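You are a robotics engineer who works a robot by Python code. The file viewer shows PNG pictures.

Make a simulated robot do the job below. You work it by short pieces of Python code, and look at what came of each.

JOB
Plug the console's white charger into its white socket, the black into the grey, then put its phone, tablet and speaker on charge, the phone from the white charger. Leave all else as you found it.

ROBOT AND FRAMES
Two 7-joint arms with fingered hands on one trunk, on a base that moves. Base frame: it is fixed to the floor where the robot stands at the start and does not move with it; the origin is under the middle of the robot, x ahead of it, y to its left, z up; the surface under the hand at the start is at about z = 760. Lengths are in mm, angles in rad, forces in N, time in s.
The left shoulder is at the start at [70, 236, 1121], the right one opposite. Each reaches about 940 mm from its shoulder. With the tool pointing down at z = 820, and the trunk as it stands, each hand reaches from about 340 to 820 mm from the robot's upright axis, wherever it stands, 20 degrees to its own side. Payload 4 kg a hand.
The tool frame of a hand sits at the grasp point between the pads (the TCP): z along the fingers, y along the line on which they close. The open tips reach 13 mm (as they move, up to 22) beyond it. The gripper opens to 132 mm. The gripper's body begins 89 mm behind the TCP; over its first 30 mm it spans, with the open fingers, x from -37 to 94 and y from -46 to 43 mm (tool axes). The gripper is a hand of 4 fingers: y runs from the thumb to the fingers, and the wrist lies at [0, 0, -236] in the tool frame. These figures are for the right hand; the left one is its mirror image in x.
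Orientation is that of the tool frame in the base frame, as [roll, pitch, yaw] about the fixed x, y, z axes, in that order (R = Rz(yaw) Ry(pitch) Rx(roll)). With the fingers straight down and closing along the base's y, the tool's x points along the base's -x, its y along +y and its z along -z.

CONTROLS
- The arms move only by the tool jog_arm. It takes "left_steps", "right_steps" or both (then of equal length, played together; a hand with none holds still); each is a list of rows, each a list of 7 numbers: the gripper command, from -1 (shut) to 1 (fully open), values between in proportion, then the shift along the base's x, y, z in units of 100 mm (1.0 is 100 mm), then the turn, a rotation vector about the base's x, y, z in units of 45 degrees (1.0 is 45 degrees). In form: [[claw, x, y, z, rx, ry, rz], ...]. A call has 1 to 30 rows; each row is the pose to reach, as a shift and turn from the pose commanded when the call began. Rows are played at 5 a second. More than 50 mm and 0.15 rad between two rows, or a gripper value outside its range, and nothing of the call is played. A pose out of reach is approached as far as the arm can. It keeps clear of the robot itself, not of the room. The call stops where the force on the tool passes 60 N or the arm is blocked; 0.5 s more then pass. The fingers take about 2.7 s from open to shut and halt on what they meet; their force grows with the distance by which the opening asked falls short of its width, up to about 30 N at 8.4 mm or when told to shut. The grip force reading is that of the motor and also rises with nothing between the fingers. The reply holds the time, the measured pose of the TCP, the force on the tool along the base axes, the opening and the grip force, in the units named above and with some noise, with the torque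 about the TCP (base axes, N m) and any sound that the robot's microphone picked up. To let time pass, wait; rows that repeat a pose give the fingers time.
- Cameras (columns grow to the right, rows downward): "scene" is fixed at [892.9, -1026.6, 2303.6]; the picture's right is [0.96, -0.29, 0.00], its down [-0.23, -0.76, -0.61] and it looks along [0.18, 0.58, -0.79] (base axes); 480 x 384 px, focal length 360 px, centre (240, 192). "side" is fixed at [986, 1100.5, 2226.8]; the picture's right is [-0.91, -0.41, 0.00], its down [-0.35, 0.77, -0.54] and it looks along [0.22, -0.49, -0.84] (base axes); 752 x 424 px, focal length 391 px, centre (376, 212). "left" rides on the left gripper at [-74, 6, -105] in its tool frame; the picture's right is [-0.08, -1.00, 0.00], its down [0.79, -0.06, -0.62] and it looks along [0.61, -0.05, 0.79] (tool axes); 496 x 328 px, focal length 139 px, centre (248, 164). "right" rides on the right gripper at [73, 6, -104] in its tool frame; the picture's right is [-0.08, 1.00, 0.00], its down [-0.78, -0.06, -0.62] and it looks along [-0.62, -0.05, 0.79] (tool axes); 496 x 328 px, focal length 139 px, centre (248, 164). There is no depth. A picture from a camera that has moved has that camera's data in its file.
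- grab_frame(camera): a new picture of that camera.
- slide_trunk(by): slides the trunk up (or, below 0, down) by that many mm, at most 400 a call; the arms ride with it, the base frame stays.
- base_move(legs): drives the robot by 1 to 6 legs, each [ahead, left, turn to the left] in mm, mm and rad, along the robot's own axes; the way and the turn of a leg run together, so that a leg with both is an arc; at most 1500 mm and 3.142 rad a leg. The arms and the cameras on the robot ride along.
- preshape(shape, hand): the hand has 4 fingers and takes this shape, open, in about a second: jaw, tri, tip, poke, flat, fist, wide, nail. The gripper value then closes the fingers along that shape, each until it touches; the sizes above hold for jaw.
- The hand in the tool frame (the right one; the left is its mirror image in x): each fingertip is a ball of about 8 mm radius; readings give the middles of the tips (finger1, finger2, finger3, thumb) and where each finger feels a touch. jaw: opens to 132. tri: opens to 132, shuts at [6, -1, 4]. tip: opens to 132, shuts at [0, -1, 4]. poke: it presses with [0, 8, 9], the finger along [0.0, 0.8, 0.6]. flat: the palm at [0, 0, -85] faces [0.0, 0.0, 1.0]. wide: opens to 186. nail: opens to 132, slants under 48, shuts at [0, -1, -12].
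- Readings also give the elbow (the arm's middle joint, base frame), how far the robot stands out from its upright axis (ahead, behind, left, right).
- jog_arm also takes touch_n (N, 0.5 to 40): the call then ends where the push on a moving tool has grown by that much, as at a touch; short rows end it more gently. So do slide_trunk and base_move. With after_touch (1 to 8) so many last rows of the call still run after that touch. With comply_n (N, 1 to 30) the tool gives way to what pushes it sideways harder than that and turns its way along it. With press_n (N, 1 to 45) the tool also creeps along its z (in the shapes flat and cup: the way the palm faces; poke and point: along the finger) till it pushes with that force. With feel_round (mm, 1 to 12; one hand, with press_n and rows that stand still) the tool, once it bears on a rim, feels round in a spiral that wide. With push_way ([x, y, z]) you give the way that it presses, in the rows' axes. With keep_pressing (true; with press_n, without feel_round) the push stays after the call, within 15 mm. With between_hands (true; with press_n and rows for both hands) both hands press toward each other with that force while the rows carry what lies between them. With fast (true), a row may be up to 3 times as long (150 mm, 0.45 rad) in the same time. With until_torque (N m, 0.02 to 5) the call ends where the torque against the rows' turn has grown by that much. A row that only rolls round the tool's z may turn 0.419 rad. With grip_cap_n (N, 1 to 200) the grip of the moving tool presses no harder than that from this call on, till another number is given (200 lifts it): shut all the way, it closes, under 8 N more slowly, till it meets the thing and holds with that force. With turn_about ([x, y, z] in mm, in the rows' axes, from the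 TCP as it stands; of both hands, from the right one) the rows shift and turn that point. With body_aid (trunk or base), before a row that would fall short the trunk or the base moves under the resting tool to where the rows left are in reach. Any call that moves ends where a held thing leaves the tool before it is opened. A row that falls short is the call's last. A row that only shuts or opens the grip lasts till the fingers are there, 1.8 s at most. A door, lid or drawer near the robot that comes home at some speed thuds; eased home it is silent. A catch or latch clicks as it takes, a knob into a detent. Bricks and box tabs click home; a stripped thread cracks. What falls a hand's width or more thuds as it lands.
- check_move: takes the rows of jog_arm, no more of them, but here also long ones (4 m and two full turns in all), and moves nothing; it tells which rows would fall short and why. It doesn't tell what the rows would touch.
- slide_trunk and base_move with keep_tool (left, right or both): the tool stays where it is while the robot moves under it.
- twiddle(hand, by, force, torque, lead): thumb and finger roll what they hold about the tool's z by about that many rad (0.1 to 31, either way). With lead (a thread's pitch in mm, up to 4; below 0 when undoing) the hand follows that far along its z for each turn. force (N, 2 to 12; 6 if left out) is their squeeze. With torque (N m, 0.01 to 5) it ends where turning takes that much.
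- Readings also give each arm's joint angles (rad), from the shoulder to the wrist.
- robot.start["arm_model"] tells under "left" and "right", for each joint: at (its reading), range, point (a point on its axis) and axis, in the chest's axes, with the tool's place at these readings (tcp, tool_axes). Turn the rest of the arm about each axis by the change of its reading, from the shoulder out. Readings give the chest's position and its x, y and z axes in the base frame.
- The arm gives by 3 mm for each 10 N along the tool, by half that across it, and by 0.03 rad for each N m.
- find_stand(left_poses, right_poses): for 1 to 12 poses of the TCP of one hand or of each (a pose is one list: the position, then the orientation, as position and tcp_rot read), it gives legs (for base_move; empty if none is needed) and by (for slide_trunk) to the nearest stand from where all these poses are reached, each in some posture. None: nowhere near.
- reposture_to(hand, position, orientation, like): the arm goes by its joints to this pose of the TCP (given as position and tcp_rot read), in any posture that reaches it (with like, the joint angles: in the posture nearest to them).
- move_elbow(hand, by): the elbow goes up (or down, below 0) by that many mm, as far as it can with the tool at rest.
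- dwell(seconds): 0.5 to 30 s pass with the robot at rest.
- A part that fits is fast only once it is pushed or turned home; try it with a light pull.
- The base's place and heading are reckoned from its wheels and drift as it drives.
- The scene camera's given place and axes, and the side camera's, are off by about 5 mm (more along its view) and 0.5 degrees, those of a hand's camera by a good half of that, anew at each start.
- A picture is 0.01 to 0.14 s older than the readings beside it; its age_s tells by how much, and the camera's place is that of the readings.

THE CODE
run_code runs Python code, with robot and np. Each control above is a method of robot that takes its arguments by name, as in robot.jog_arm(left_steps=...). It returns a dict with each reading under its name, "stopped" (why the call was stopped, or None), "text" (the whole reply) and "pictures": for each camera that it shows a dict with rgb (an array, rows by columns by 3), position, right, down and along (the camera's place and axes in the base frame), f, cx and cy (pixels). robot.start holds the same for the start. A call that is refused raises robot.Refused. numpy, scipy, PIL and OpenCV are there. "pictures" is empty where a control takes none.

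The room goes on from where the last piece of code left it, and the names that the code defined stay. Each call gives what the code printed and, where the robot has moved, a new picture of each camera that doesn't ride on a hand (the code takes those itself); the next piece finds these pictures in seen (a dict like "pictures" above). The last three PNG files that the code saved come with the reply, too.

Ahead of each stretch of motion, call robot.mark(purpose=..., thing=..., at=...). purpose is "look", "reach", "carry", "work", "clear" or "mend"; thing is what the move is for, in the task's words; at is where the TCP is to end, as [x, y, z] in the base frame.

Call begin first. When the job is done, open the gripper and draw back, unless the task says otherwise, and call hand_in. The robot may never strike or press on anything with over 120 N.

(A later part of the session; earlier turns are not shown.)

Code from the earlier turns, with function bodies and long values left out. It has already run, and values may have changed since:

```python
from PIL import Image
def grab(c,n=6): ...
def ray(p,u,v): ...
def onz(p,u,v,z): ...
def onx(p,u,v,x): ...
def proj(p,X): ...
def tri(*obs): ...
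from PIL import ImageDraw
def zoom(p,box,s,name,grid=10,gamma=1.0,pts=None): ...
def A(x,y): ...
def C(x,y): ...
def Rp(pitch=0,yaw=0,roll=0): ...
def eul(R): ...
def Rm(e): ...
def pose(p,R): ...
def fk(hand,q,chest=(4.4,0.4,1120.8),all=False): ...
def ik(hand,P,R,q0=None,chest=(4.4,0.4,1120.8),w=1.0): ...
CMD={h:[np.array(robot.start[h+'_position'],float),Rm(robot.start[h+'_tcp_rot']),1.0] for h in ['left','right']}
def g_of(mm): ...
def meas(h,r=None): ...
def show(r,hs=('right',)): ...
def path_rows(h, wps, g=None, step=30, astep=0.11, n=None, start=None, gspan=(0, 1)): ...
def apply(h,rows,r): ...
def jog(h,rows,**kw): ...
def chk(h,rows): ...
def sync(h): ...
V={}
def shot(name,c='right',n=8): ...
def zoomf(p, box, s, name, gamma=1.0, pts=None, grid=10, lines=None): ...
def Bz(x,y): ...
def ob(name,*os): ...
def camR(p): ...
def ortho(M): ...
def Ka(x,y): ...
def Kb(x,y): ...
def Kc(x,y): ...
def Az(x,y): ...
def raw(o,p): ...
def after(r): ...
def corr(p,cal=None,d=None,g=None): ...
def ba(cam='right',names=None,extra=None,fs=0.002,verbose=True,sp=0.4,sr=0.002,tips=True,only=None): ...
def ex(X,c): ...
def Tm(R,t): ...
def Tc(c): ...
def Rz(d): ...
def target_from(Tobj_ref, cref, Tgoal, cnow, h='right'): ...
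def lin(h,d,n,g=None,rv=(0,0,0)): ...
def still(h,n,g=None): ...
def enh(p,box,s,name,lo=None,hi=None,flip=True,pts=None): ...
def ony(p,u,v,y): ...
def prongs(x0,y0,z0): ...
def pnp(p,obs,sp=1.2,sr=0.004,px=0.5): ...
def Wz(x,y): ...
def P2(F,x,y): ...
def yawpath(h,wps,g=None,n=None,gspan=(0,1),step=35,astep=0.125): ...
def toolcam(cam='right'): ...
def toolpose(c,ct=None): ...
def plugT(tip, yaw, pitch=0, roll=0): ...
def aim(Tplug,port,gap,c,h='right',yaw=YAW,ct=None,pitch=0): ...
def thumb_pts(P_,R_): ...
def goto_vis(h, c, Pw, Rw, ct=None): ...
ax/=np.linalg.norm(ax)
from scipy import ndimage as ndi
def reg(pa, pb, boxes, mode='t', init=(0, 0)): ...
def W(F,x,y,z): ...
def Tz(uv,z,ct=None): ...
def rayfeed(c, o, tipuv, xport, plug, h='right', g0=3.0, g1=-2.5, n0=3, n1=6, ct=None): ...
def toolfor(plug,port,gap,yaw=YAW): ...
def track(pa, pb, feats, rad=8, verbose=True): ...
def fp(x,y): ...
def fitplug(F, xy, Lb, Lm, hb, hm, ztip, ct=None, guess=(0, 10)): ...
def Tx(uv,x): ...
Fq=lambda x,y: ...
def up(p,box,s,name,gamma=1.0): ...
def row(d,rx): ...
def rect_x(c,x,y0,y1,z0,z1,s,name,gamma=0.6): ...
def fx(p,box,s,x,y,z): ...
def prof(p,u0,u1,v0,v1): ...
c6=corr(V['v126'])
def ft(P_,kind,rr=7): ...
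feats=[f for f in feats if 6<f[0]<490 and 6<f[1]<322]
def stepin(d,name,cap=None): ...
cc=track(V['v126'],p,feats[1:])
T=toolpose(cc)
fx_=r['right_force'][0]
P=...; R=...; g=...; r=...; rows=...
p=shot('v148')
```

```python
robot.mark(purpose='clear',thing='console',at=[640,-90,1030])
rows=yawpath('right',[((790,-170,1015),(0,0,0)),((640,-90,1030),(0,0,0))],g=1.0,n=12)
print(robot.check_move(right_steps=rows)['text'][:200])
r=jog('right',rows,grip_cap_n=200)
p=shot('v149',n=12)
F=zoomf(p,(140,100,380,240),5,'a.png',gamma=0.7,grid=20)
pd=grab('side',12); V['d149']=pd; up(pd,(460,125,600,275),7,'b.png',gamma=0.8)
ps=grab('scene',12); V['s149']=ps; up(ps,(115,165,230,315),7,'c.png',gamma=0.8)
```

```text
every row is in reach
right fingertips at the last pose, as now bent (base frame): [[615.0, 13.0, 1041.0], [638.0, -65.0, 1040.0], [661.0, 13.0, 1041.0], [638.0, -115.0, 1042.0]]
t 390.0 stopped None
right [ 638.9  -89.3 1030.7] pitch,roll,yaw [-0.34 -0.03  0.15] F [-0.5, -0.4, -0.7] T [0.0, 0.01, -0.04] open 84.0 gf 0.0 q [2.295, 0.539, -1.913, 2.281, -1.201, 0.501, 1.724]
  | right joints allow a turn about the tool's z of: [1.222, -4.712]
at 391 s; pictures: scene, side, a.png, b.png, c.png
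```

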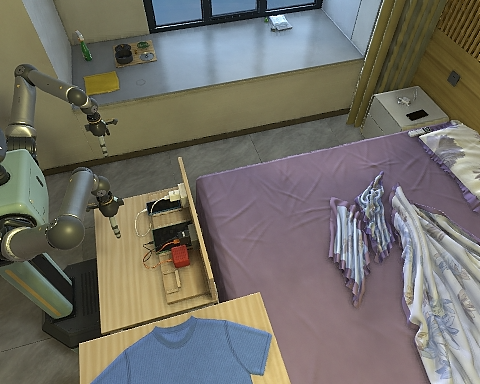

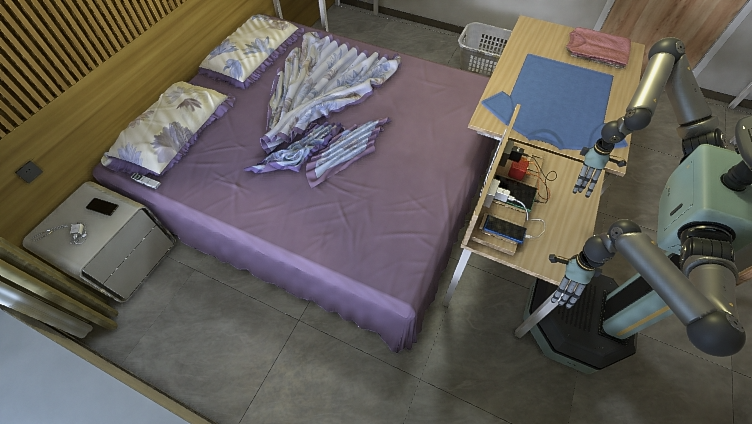

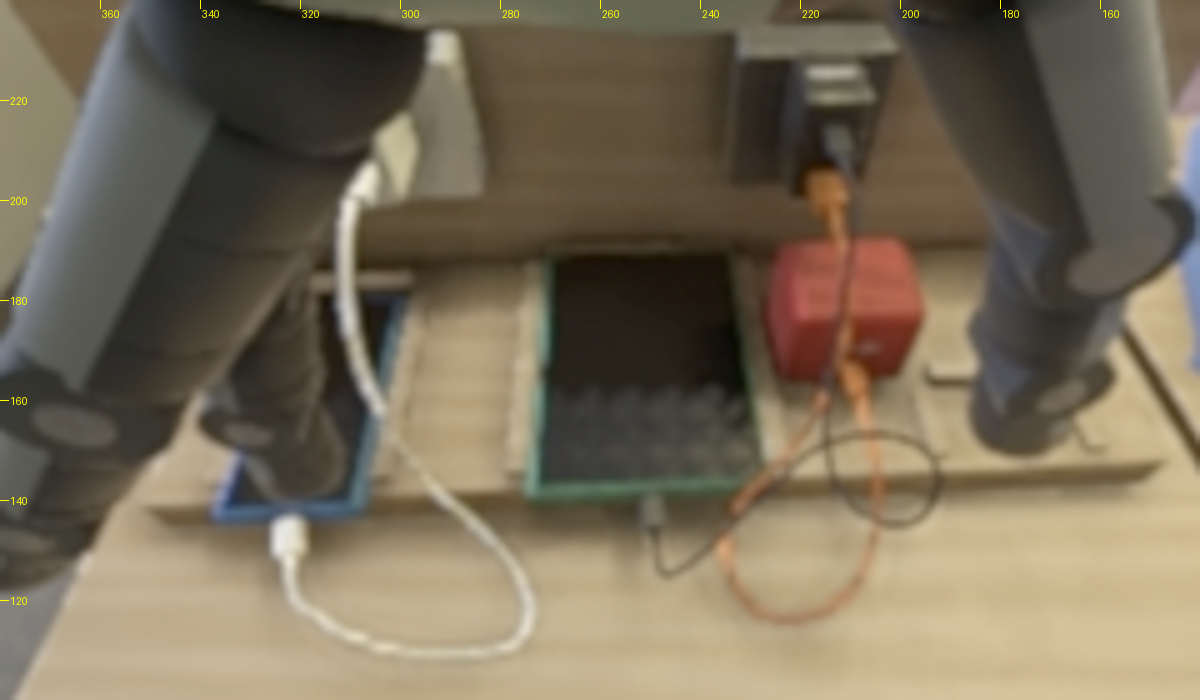

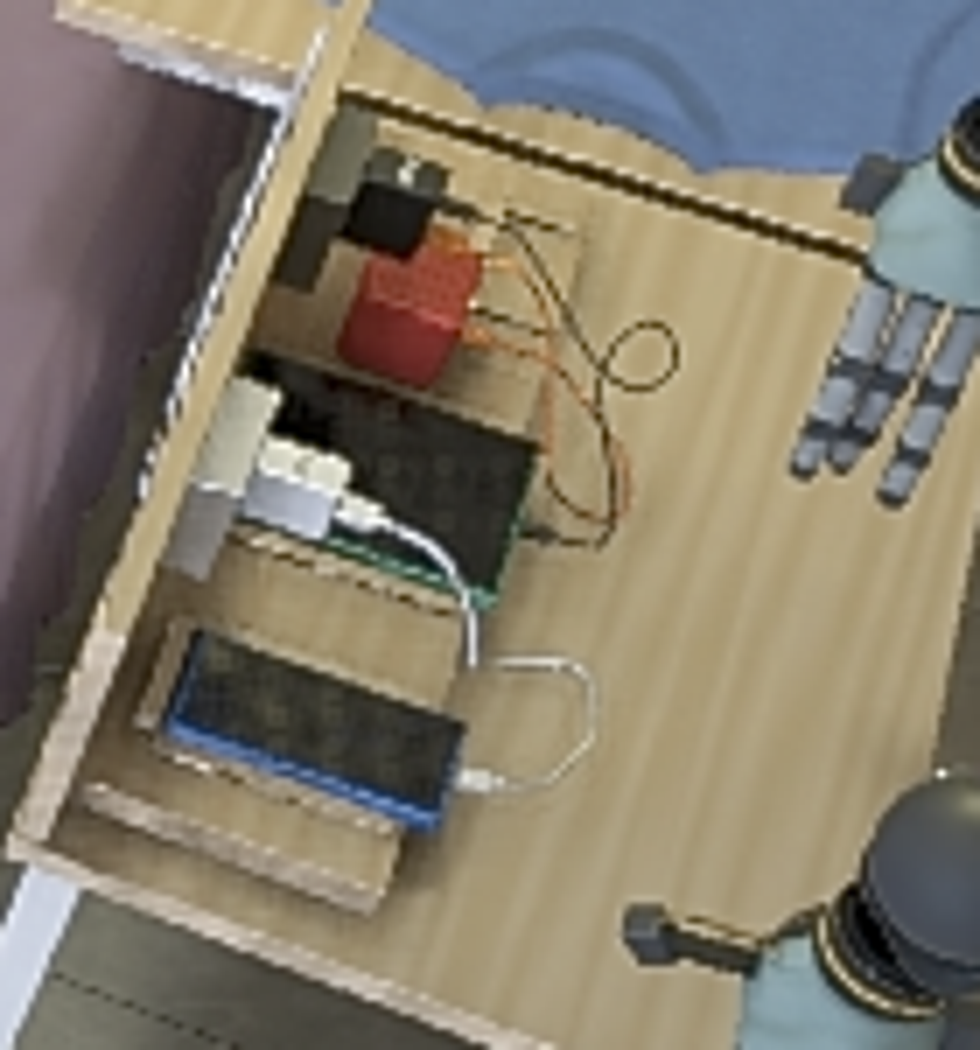

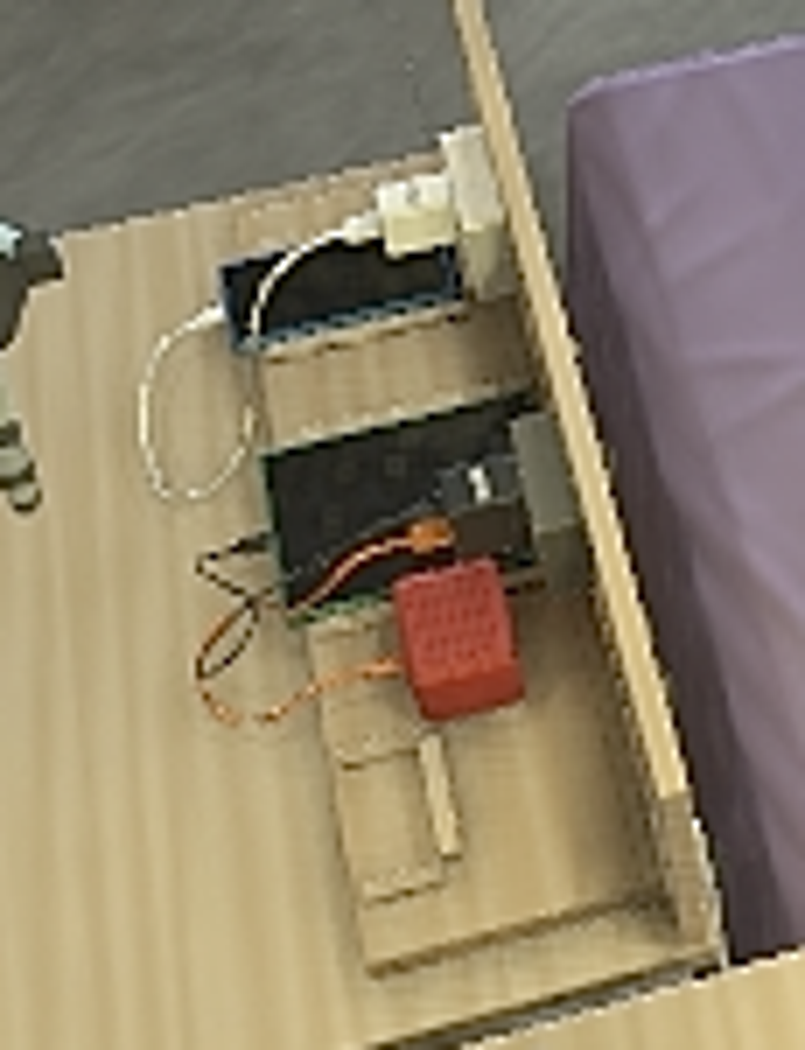

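```python
s0=robot.start['pictures']['scene']; d0=robot.start['pictures']['side']
def pair(p0,p1,box,s,name):
    ims=[Image.fromarray((255*(p['rgb']/255.)**0.8).astype(np.uint8)).crop(box) for p in (p0,p1)]
    ims=[i.resize((int(i.width*s),int(i.height*s)),Image.BICUBIC) for i in ims]
    o=Image.new('RGB',(ims[0].width*2+10,ims[0].height)); o.paste(ims[0],(0,0)); o.paste(ims[1],(ims[0].width+10,0)); o.save(name)
pair(s0,V['s149'],(85,145,235,340),4.5,'a.png')
pair(d0,V['d149'],(450,10,650,290),3.4,'b.png')
pl=shot('l149','left',n=8); pr=shot('v150',n=8)
ims=[Image.fromarray(p['rgb'].astype(np.uint8)).rotate(180).resize((992,656),Image.BICUBIC) for p in (pl,pr)]
o=Image.new('RGB',(992,1312)); o.paste(ims[0],(0,0)); o.paste(ims[1],(0,656)); o.save('c.png')
```

```text
at 391 s; pictures: a.png, b.png, c.png
```

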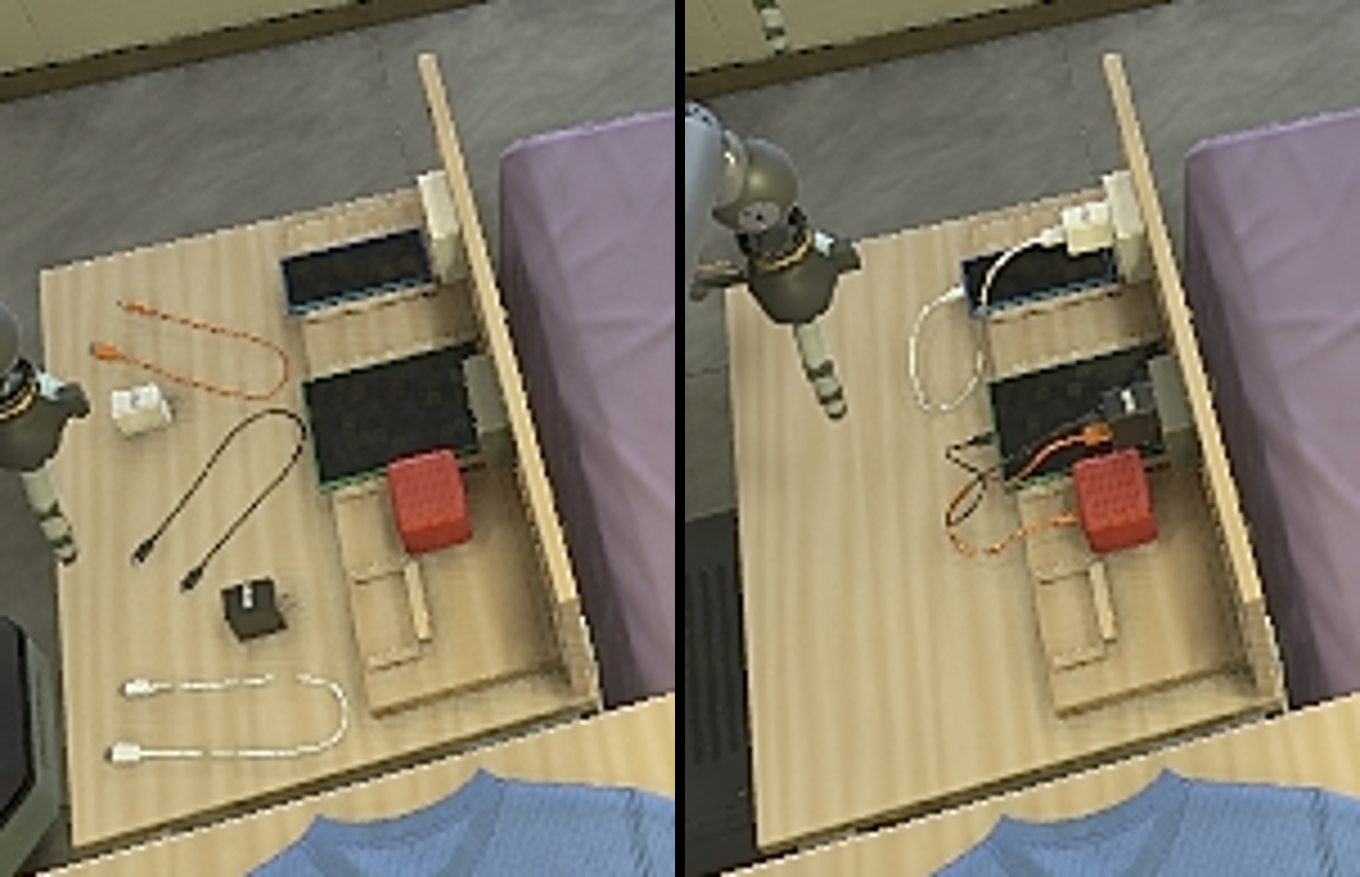

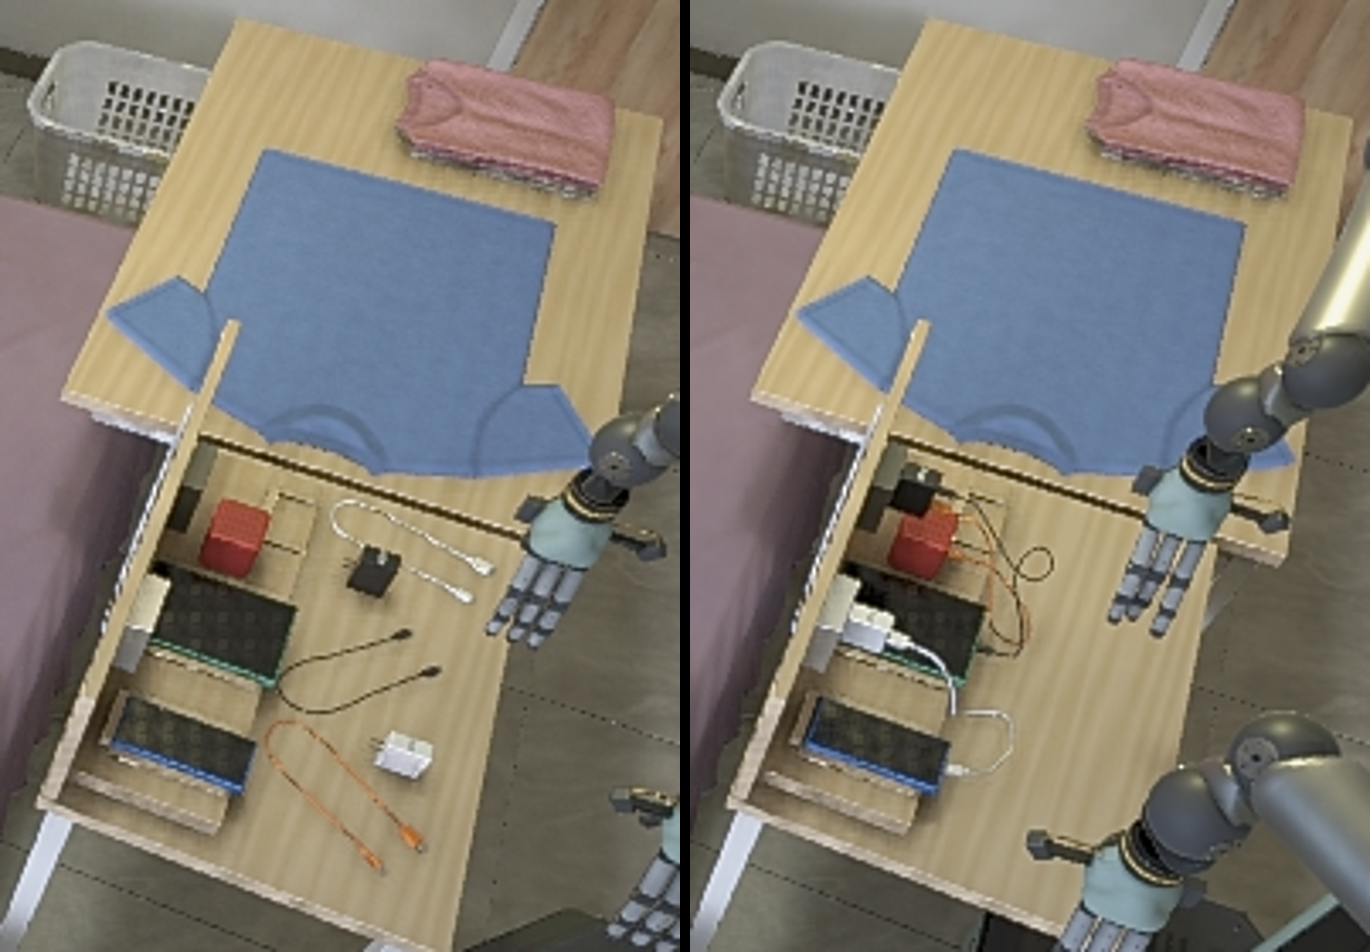

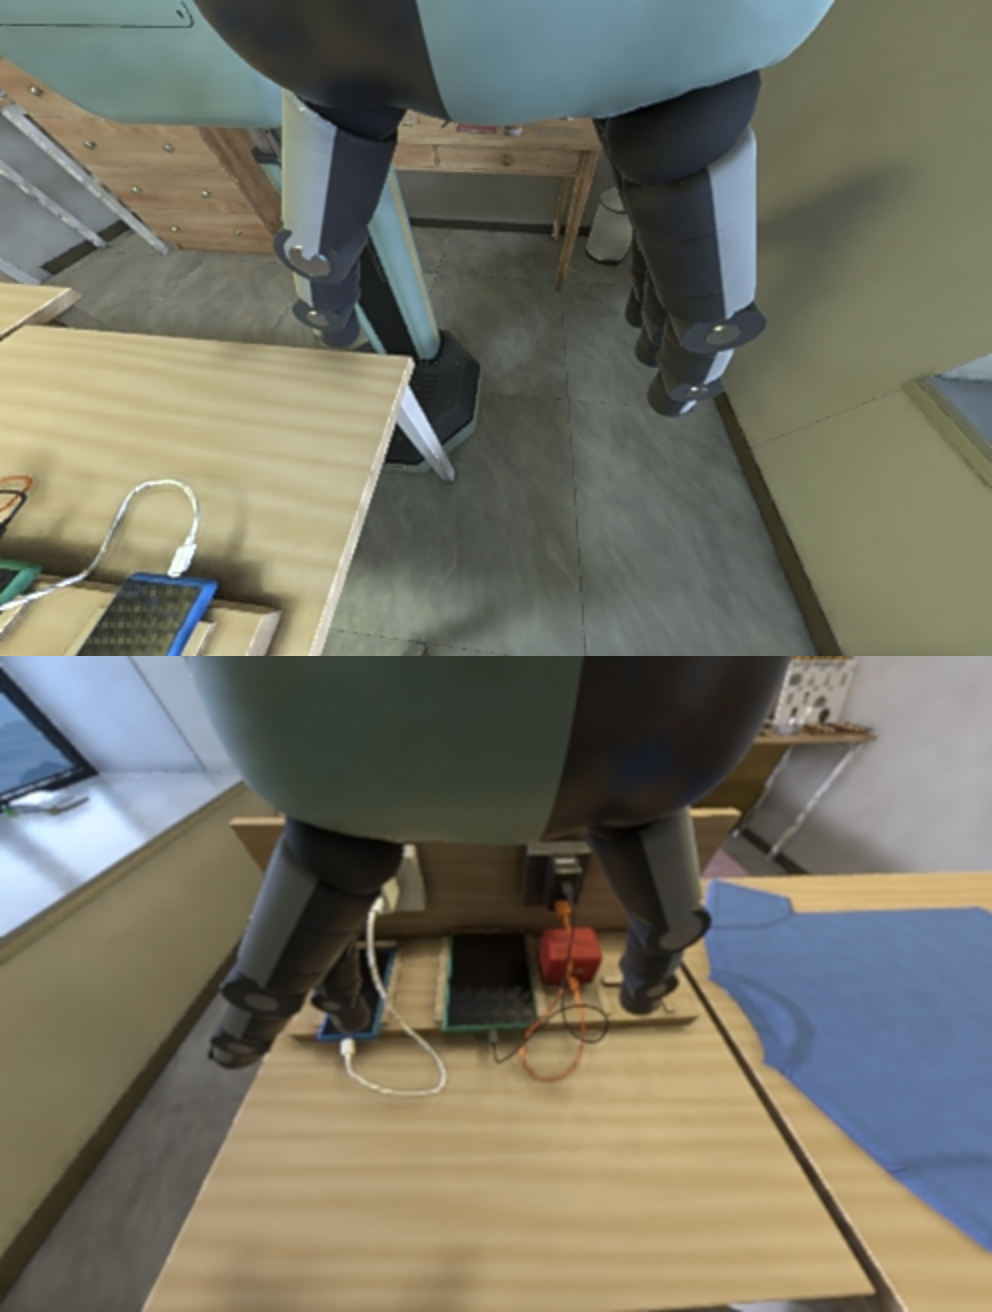

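```python
def crop(p,P_,rad,s,gamma=0.7,rot=True):
    u,v=proj(corr(p),np.array(P_,float)); box=(int(u-rad),int(v-rad),int(u+rad),int(v+rad))
    im=Image.fromarray((255*(p['rgb']/255.)**gamma).astype(np.uint8)).crop(box).resize((2*rad*s,2*rad*s),Image.BICUBIC)
    return im.rotate(180) if rot else im
ims=[crop(pl,[750,109,793],20,10),crop(V['v130'],[750,109,793],20,10),crop(V['v148'],[868,47,929],40,5),
     crop(V['v148'],[745,-91,794],20,10),crop(V['v120'],[745,-91,794],20,10),crop(V['v148'],[818,-219,812],20,10)]
o=Image.new('RGB',(1200,800))
for i,im in enumerate(ims): o.paste(im,((i%3)*400,(i//3)*400))
o.save('a.png')
```

```text
at 391 s; pictures: a.png
```

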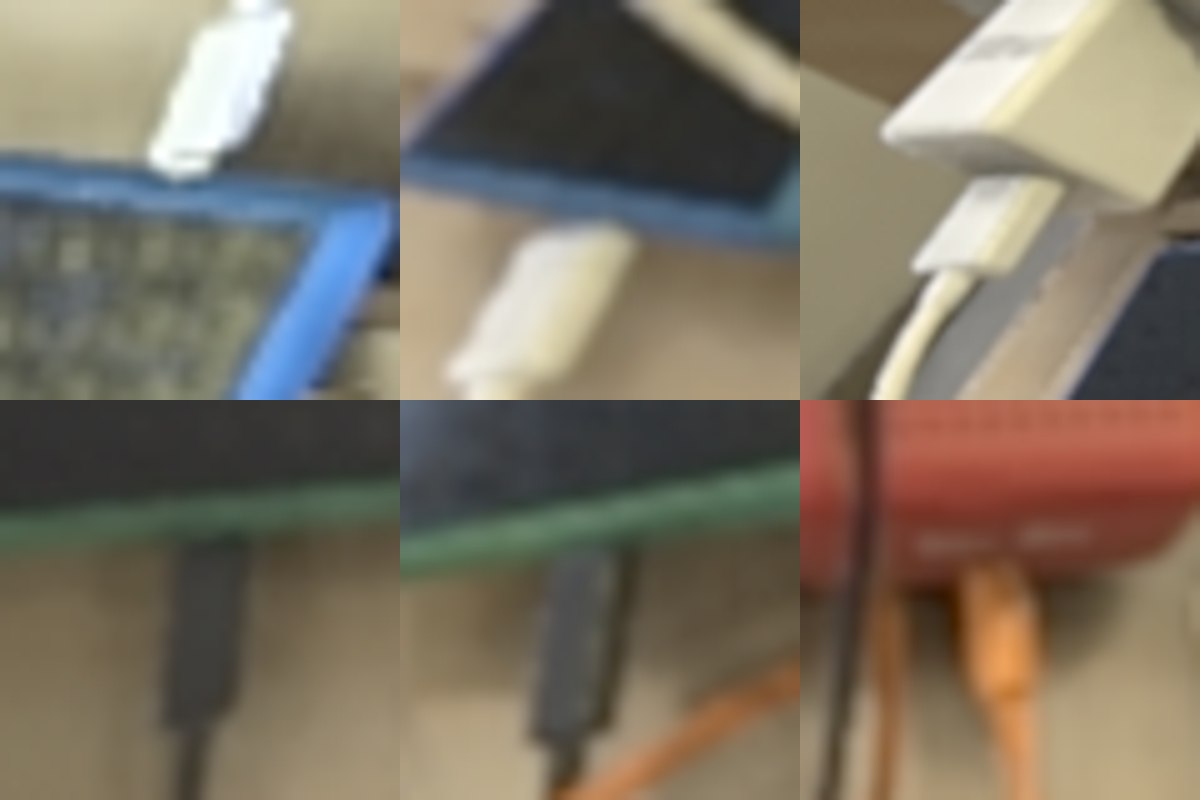

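```python
for k,p in V.items():
    if isinstance(p,dict) and 'P' in p and p.get('cam')=='right':
        try:
            cc=corr(p); d=np.linalg.norm(cc['position']-[750,109,793]); u,v=proj(cc,np.array([750,109,793.]))
            if d<330 and 10<u<486 and 10<v<230: print(k,p['P'].round(0),round(d),round(u),round(v))
        except Exception as e: pass
```

```text
v2 [576.   6. 789.] 319 302 178
v3 [578.   6. 790.] 318 303 178
v4 [752.  49. 884.] 191 299 73
v26 [699. 114. 801.] 175 247 185
v27 [731. 112. 786.] 142 246 174
v28 [734. 113. 787.] 140 246 170
v29 [743. 113. 788.] 136 246 162
v30 [731. 113. 773.] 134 247 184
v31 [731. 113. 773.] 134 247 183
v32 [709. 124. 778.] 148 221 191
v33 [704. 130. 757.] 138 206 207
v34 [704. 130. 758.] 137 206 206
v35 [683. 130. 755.] 147 180 208
v36 [682. 134. 758.] 150 183 208
v37 [683. 132. 777.] 160 191 194
v38 [683. 132. 758.] 149 186 210
v39 [684. 132. 756.] 148 184 210
v40 [683. 132. 775.] 160 190 194
v41 [730. 113. 787.] 142 246 175
v42 [730. 113. 787.] 142 246 175
v43 [732. 114. 786.] 142 245 172
v44 [734. 115. 787.] 140 245 172
v45 [734. 114. 785.] 140 245 171
v46 [739. 113. 788.] 137 246 168
v47 [703. 114. 770.] 152 247 204
v48 [714. 116. 787.] 156 246 186
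v49 [736. 114. 787.] 138 244 169
v50 [730. 114. 788.] 143 245 173
v51 [735. 114. 791.] 141 244 168
v52 [737. 114. 791.] 139 244 168
v53 [738. 114. 791.] 139 243 166
v54 [737. 114. 791.] 139 244 168
v55 [732. 111. 799.] 150 247 166
v56 [736. 112. 795.] 145 246 164
v57 [743. 113. 798.] 142 244 159
v66 [742.  68. 922.] 258 271 117
v67 [822.  47. 922.] 249 287 58
v68 [842.  49. 920.] 250 286 42
v69 [850.  50. 922.] 252 285 37
v70 [858.  49. 921.] 255 286 27
v71 [850.  49. 951.] 281 281 38
v77 [718. -86. 790.] 238 451 169
v78 [727. -89. 791.] 238 459 161
v79 [728. -88. 790.] 240 453 156
v80 [729. -89. 792.] 251 427 153
v81 [730. -88. 792.] 251 427 153
v82 [730. -88. 792.] 250 429 152
v83 [729. -88. 791.] 251 429 152
v84 [731. -90. 795.] 248 435 150
v85 [732. -91. 790.] 247 445 151
v86 [731. -90. 797.] 249 435 149
v87 [703. -91. 779.] 254 433 195
v93 [716. -91. 792.] 256 424 164
v94 [727. -88. 791.] 248 430 160
v95 [730. -90. 791.] 252 425 160
v96 [729. -90. 790.] 250 434 156
v97 [732. -92. 799.] 254 426 154
v98 [735. -94. 793.] 248 444 149
v99 [734. -92. 797.] 249 441 144
v100 [742. -92. 799.] 247 442 136
v101 [729. -90. 868.] 291 380 123
at 391 s; pictures: none, as the robot has not moved
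```

```python
names=['v66','v67','v71','v77','v93','v101','v120','v130']
o=Image.new('RGB',(1600,800))
for i,k in enumerate(names):
    im=crop(V[k],[748,109,793],20,10); ImageDraw.Draw(im).text((5,5),k,fill=(255,0,0)); o.paste(im,((i%4)*400,(i//4)*400))
o.save('a.png')
names=['v71','v77','v93','v101','v109','v120','v130','v148']
o=Image.new('RGB',(1600,800))
for i,k in enumerate(names):
    im=crop(V[k],[862,47,929],25,8); ImageDraw.Draw(im).text((5,5),k,fill=(255,0,0)); o.paste(im,((i%4)*400,(i//4)*400))
o.save('b.png')
```

```text
at 391 s; pictures: a.png, b.png
```

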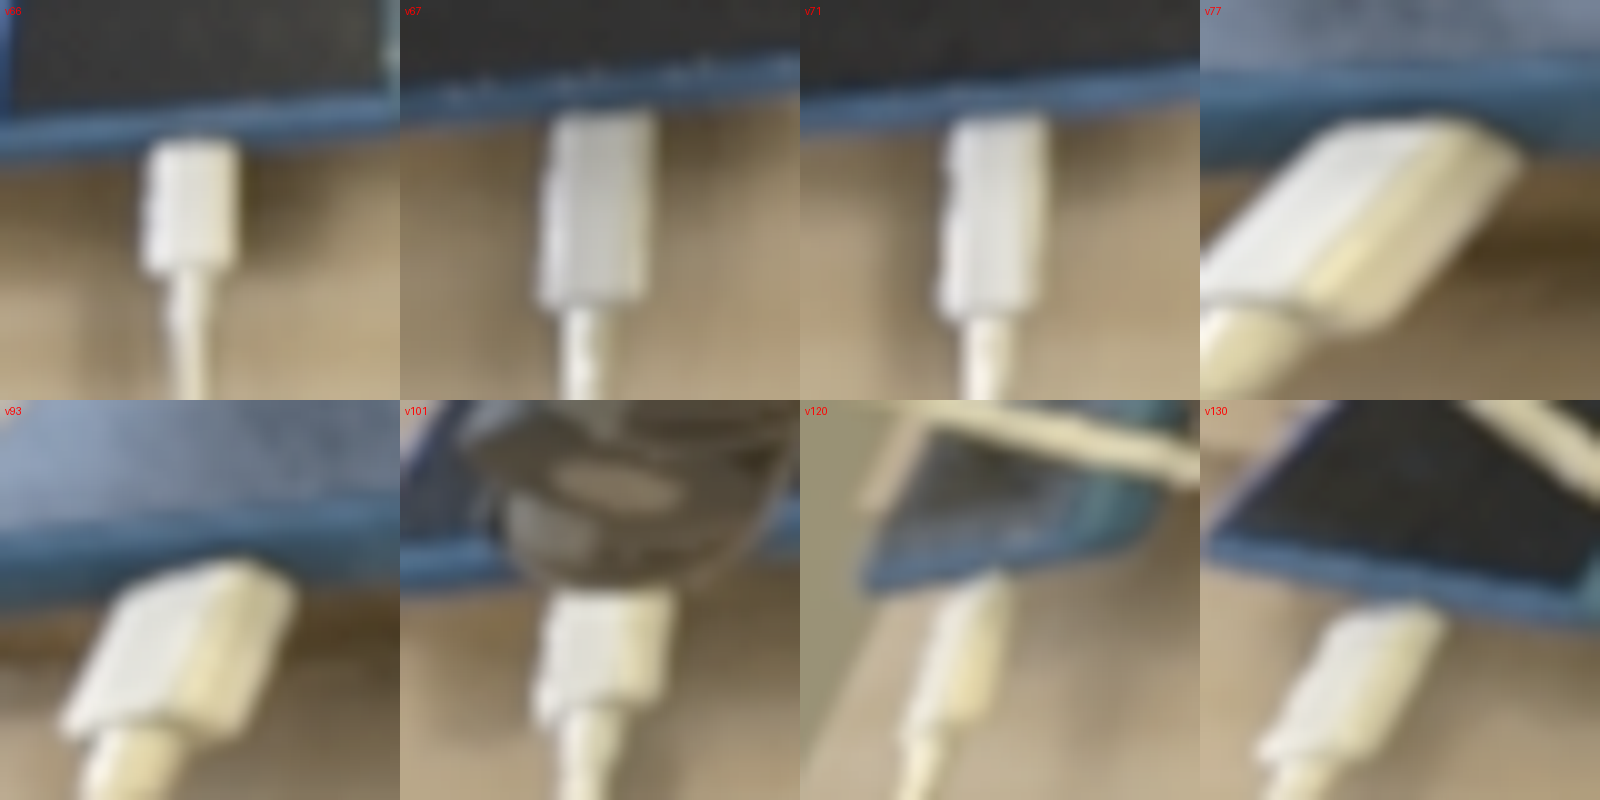

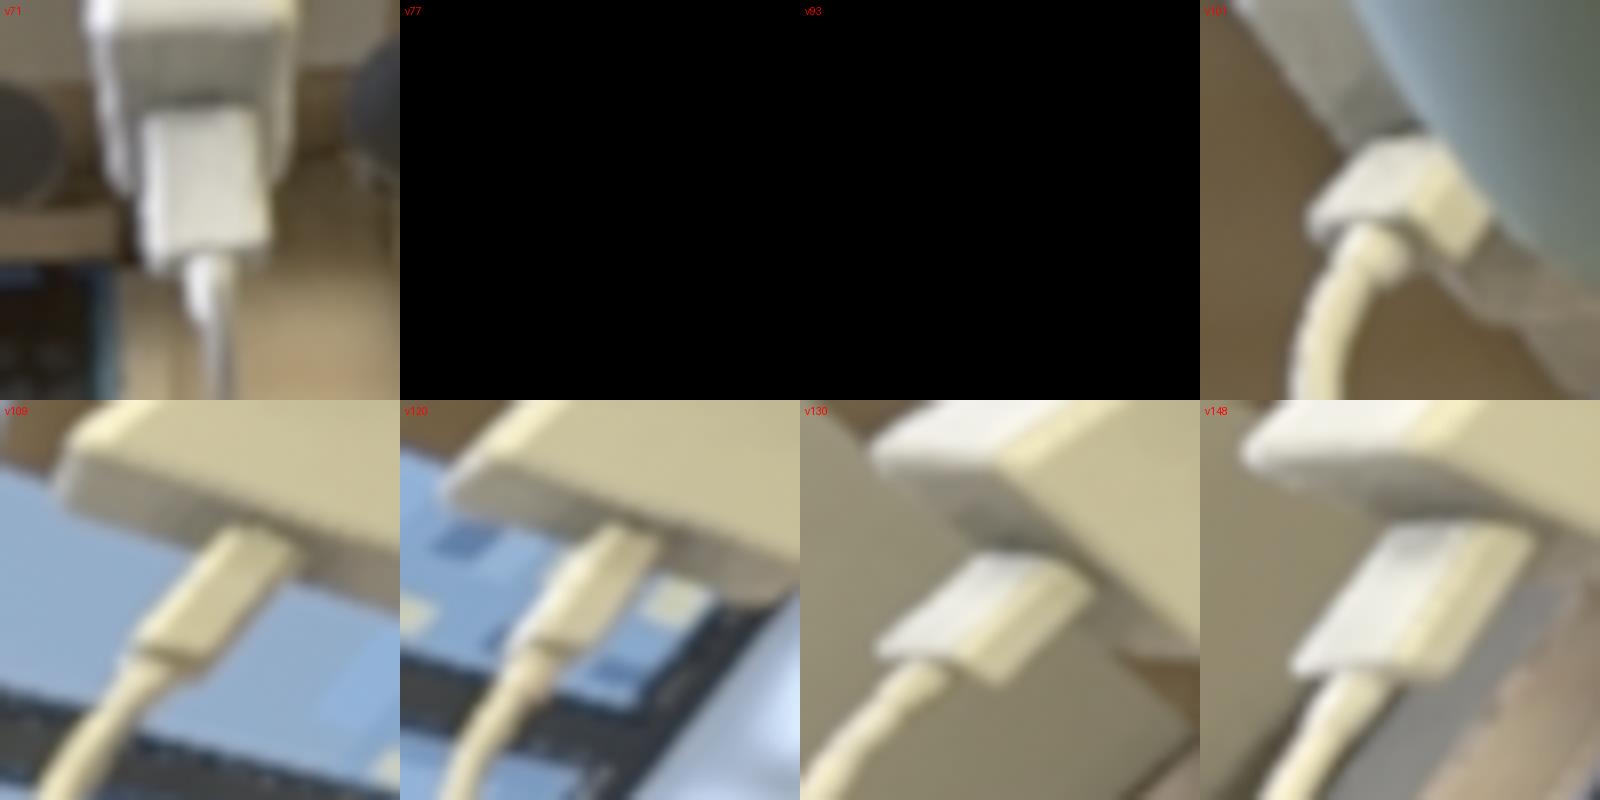

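```python
def cw(k,i,x,y,z,P_=[748,109,793],rad=20,s=10):
    p=V[k]; cc=corr(p); u,v=proj(cc,np.array(P_,float)); box=(int(u-rad),int(v-rad),int(u+rad),int(v+rad))
    x-=(i%4)*400; y-=(i//4)*400
    return onz(cc,box[2]-x/s,box[3]-y/s,z)
for k,i,e,sh,re in [('v66',0,(195,112),(195,141),(190,268)),('v67',1,(605,73),(603,113),(590,303)),('v71',2,(1000,84),(998,118),(985,313)),('v130',7,(1385,565),(1372,611),(1293,756))]:
    E=cw(k,i,*e,799); S=cw(k,i,*sh,796.3); Rr=cw(k,i,*re,796.3); print(k,E.round(1),'shoulder',(E-S)[0].round(1),'rear',(E-Rr)[0].round(1))
o=Image.new('RGB',(1600,400))
for i,k in enumerate(['v148','v149','v134']):
    im=crop(V[k],[748,109,793],20,10); o.paste(im,(i*400,0))
pl2=shot('l150','left',n=16); o.paste(crop(pl2,[748,109,793],20,10,gamma=1.8),(1200,0))
o.save('a.png')
print([k for k,p in V.items() if isinstance(p,dict) and p.get('cam')=='left'])
```

```text
v66 [759.9 108.2 799. ] shoulder 4.2 rear 25.4
v67 [761.2 107.3 799. ] shoulder 4.5 rear 24.8
v71 [760.5 107.8 799. ] shoulder 4.1 rear 24.7
v130 [751.  107.4 799. ] shoulder 6.2 rear 25.4
['l149', 'l150']
at 391 s; pictures: a.png
```

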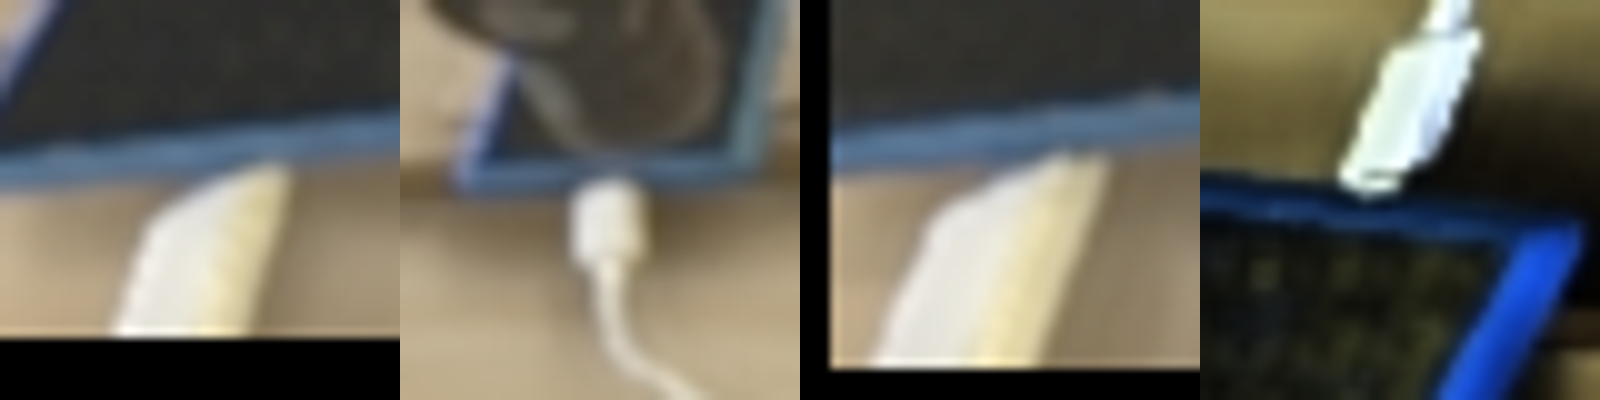

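```python
names=['v77','v79','v80','v83','v85','v86','v87','v93','v94','v96','v98','v100']
o=Image.new('RGB',(1600,1200))
for i,k in enumerate(names):
    im=crop(V[k],[744,109,793],25,8); ImageDraw.Draw(im).text((5,5),k,fill=(255,0,0)); o.paste(im,((i%4)*400,(i//4)*400))
o.save('a.png')
names=[]
for k in [f'v{i}' for i in range(101,151)]:
    if k in V:
        cc=corr(V[k]); q=np.array([740,109,793.]); u,v=proj(cc,q)
        if (q-cc['position'])@cc['along']>0 and 5<u<491 and 8<v<320: names.append(k)
print(names)
sel=[k for k in ['v102','v103','v104','v105','v106','v107','v109','v113','v120','v121','v122','v123','v130','v134','v148'] if k in names][:12]
o=Image.new('RGB',(1600,1200))
for i,k in enumerate(sel):
    im=crop(V[k],[740,109,793],25,8); ImageDraw.Draw(im).text((5,5),k,fill=(255,0,0)); o.paste(im,((i%4)*400,(i//4)*400))
o.save('b.png')
```

```text
['v101', 'v107', 'v108', 'v109', 'v110', 'v111', 'v112', 'v113', 'v114', 'v118', 'v120', 'v130', 'v149', 'v150']
at 391 s; pictures: a.png, b.png
```

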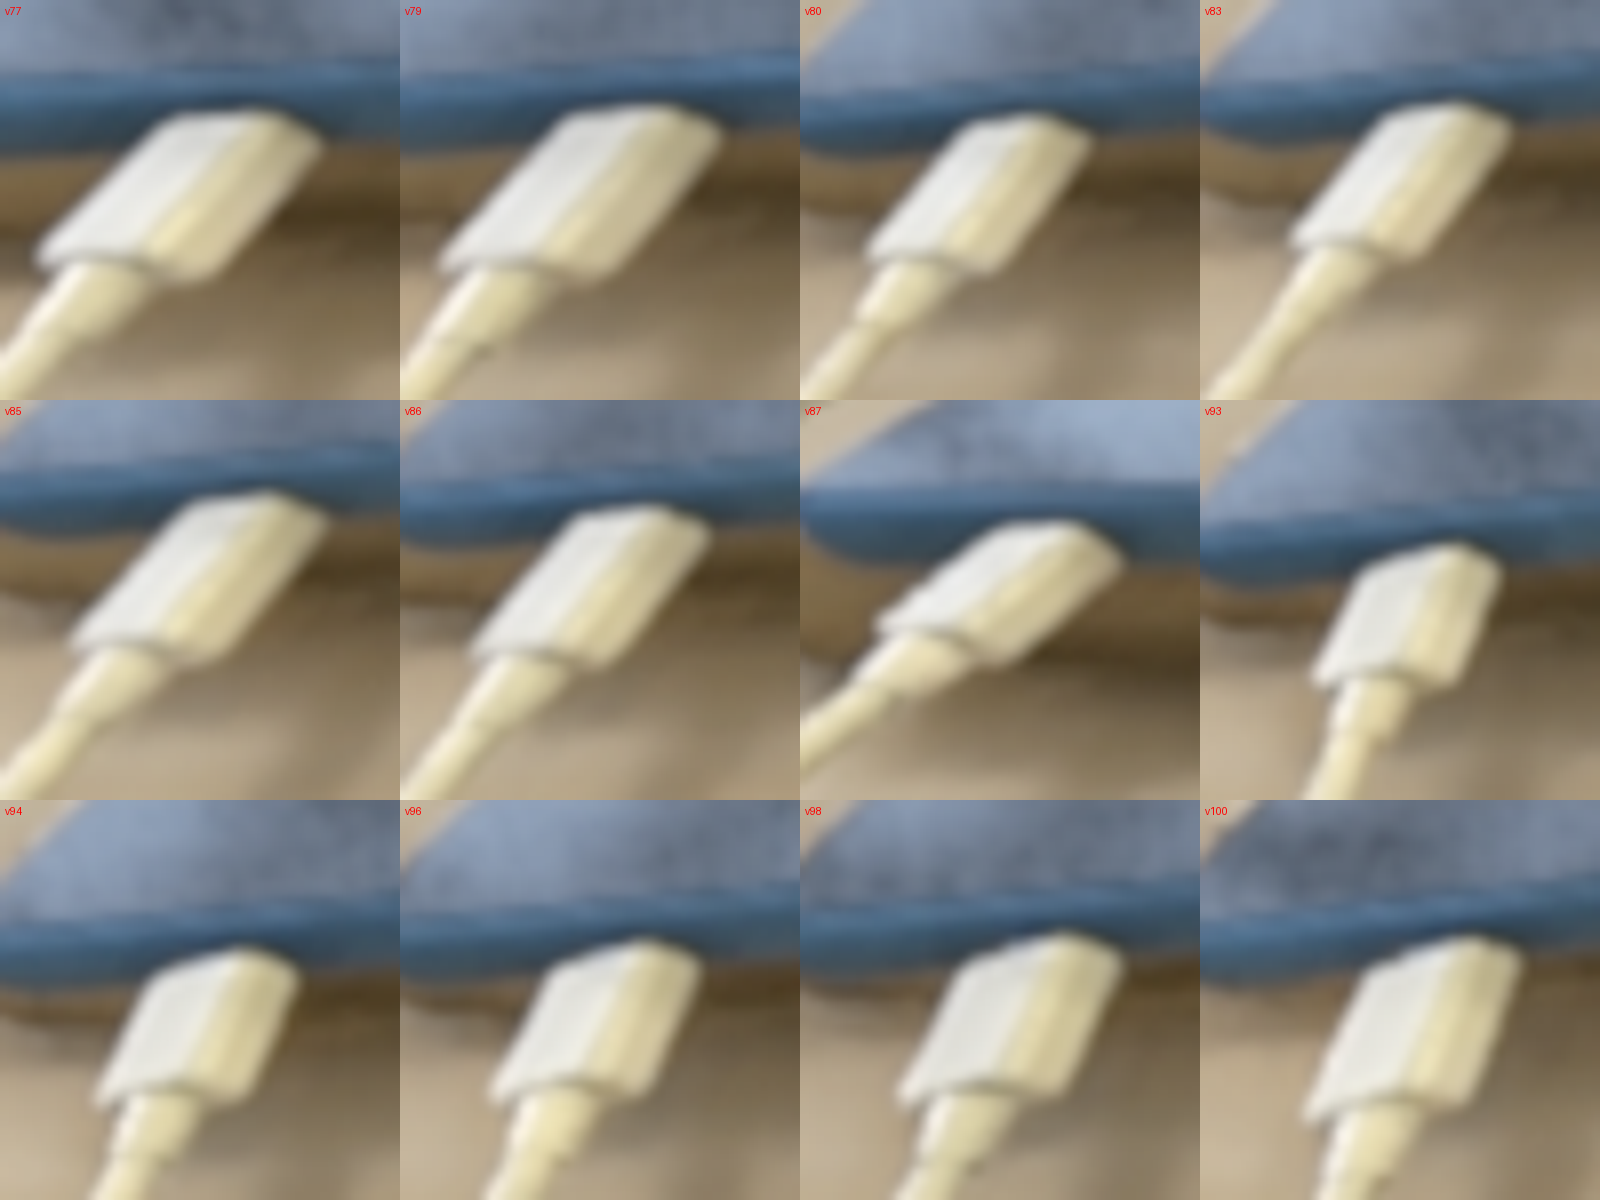

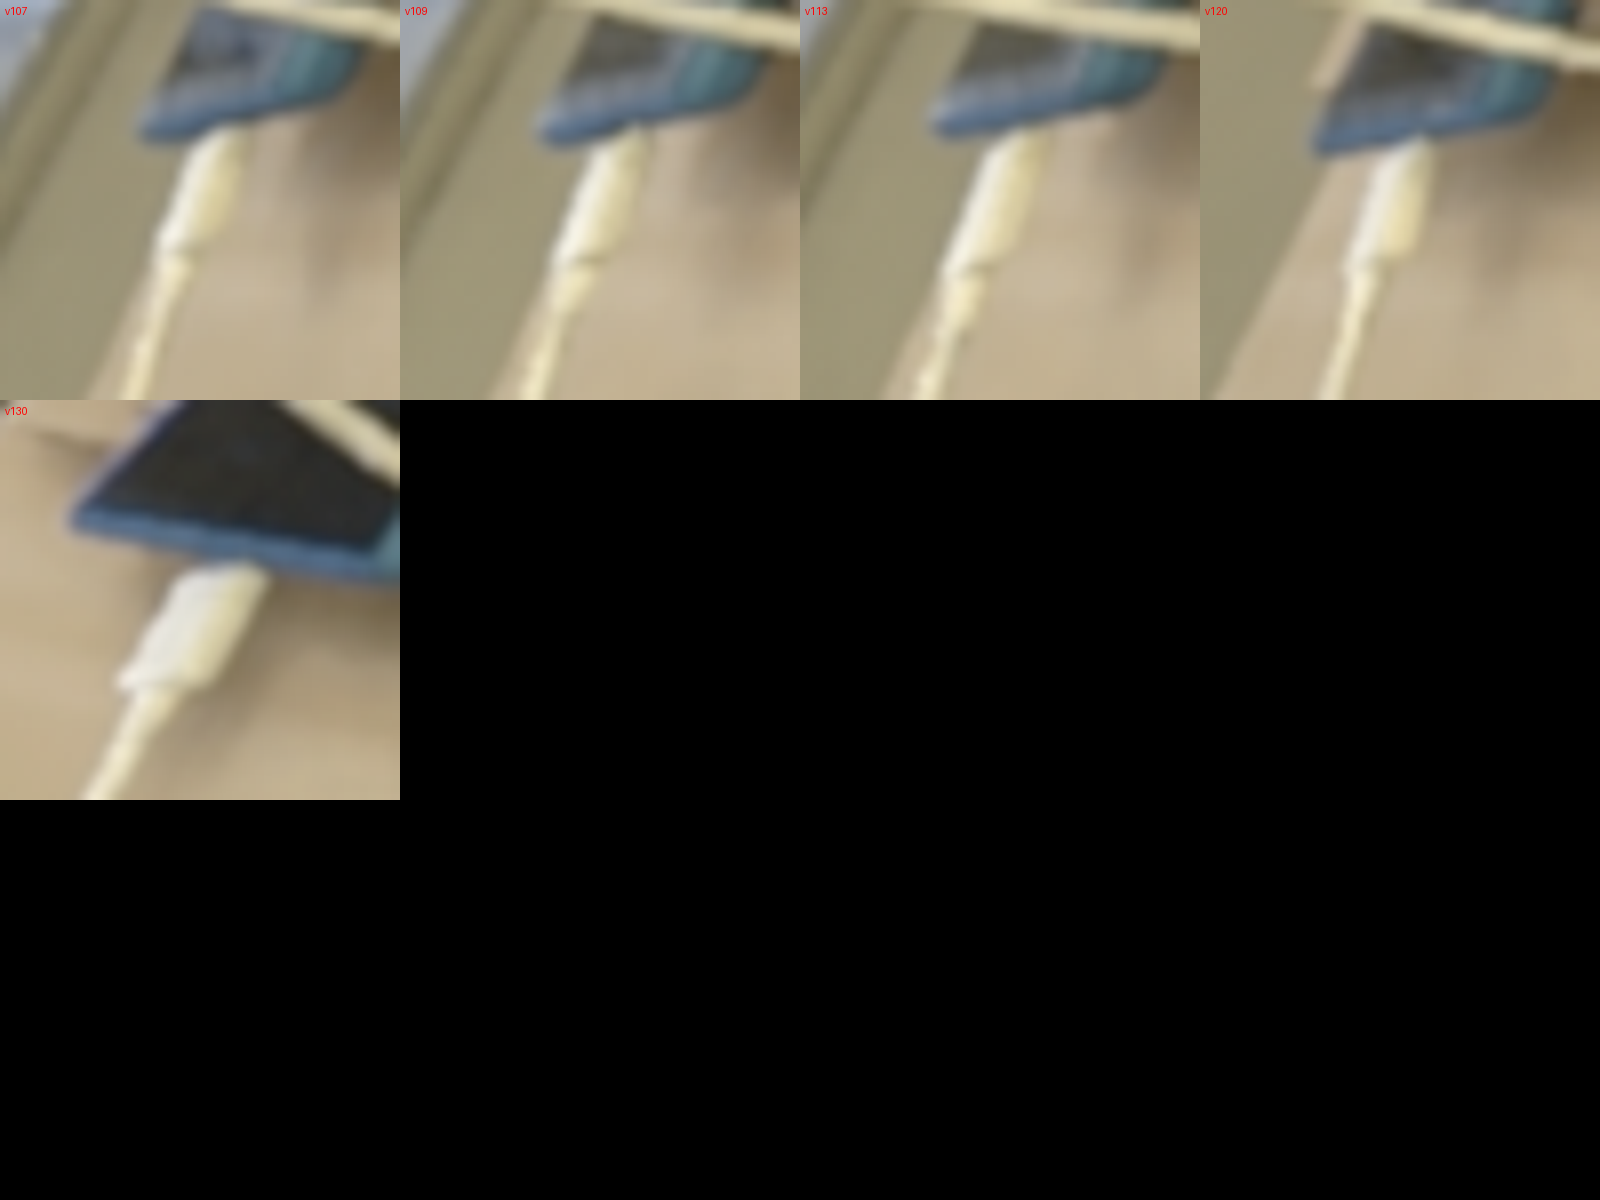

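```python
def rect_z(c,z,x0,x1,y0,y1,s,gamma=0.8):
    xs=np.arange(x1,x0,-1/s); ys=np.arange(y1,y0,-1/s)
    Y,Xx=np.meshgrid(ys,xs); Pw=np.stack([Xx,Y,np.full_like(Y,z)],-1)
    M=np.array([c['right'],c['down'],c['along']]); Q=(Pw-c['position'])@M.T
    u=c['cx']+c['f']*Q[...,0]/Q[...,2]-.5; v=c['cy']+c['f']*Q[...,1]/Q[...,2]-.5
    a=np.stack([ndi.map_coordinates(c['rgb'][...,k].astype(float),[v,u],order=3,mode='constant') for k in range(3)],-1).clip(0,255)
    im=Image.fromarray((255*(a/255)**gamma).astype(np.uint8)); d=ImageDraw.Draw(im)
    for y in range(int(y0)//10*10+10,int(y1),10): d.line([((y1-y)*s,0),((y1-y)*s,8)],fill=(255,0,0)); d.text(((y1-y)*s+2,8),str(y),fill=(255,0,0))
    for x in range(int(x0)//10*10+10,int(x1),10): d.line([(0,(x1-x)*s),(8,(x1-x)*s)],fill=(255,0,0)); d.text((10,(x1-x)*s-5),str(x),fill=(255,0,0))
    return im
o=Image.new('RGB',(1600,1120))
for i,k in enumerate(['v71','v86','v100','v130','v134','v148','v149','l150']):
    im=rect_z(corr(V[k]),796.3,700,770,80,130,8); ImageDraw.Draw(im).text((300,540),k,fill=(255,0,0)); o.paste(im,((i%4)*400,(i//4)*560))
o.save('a.png')
```

```text
at 391 s; pictures: a.png
```

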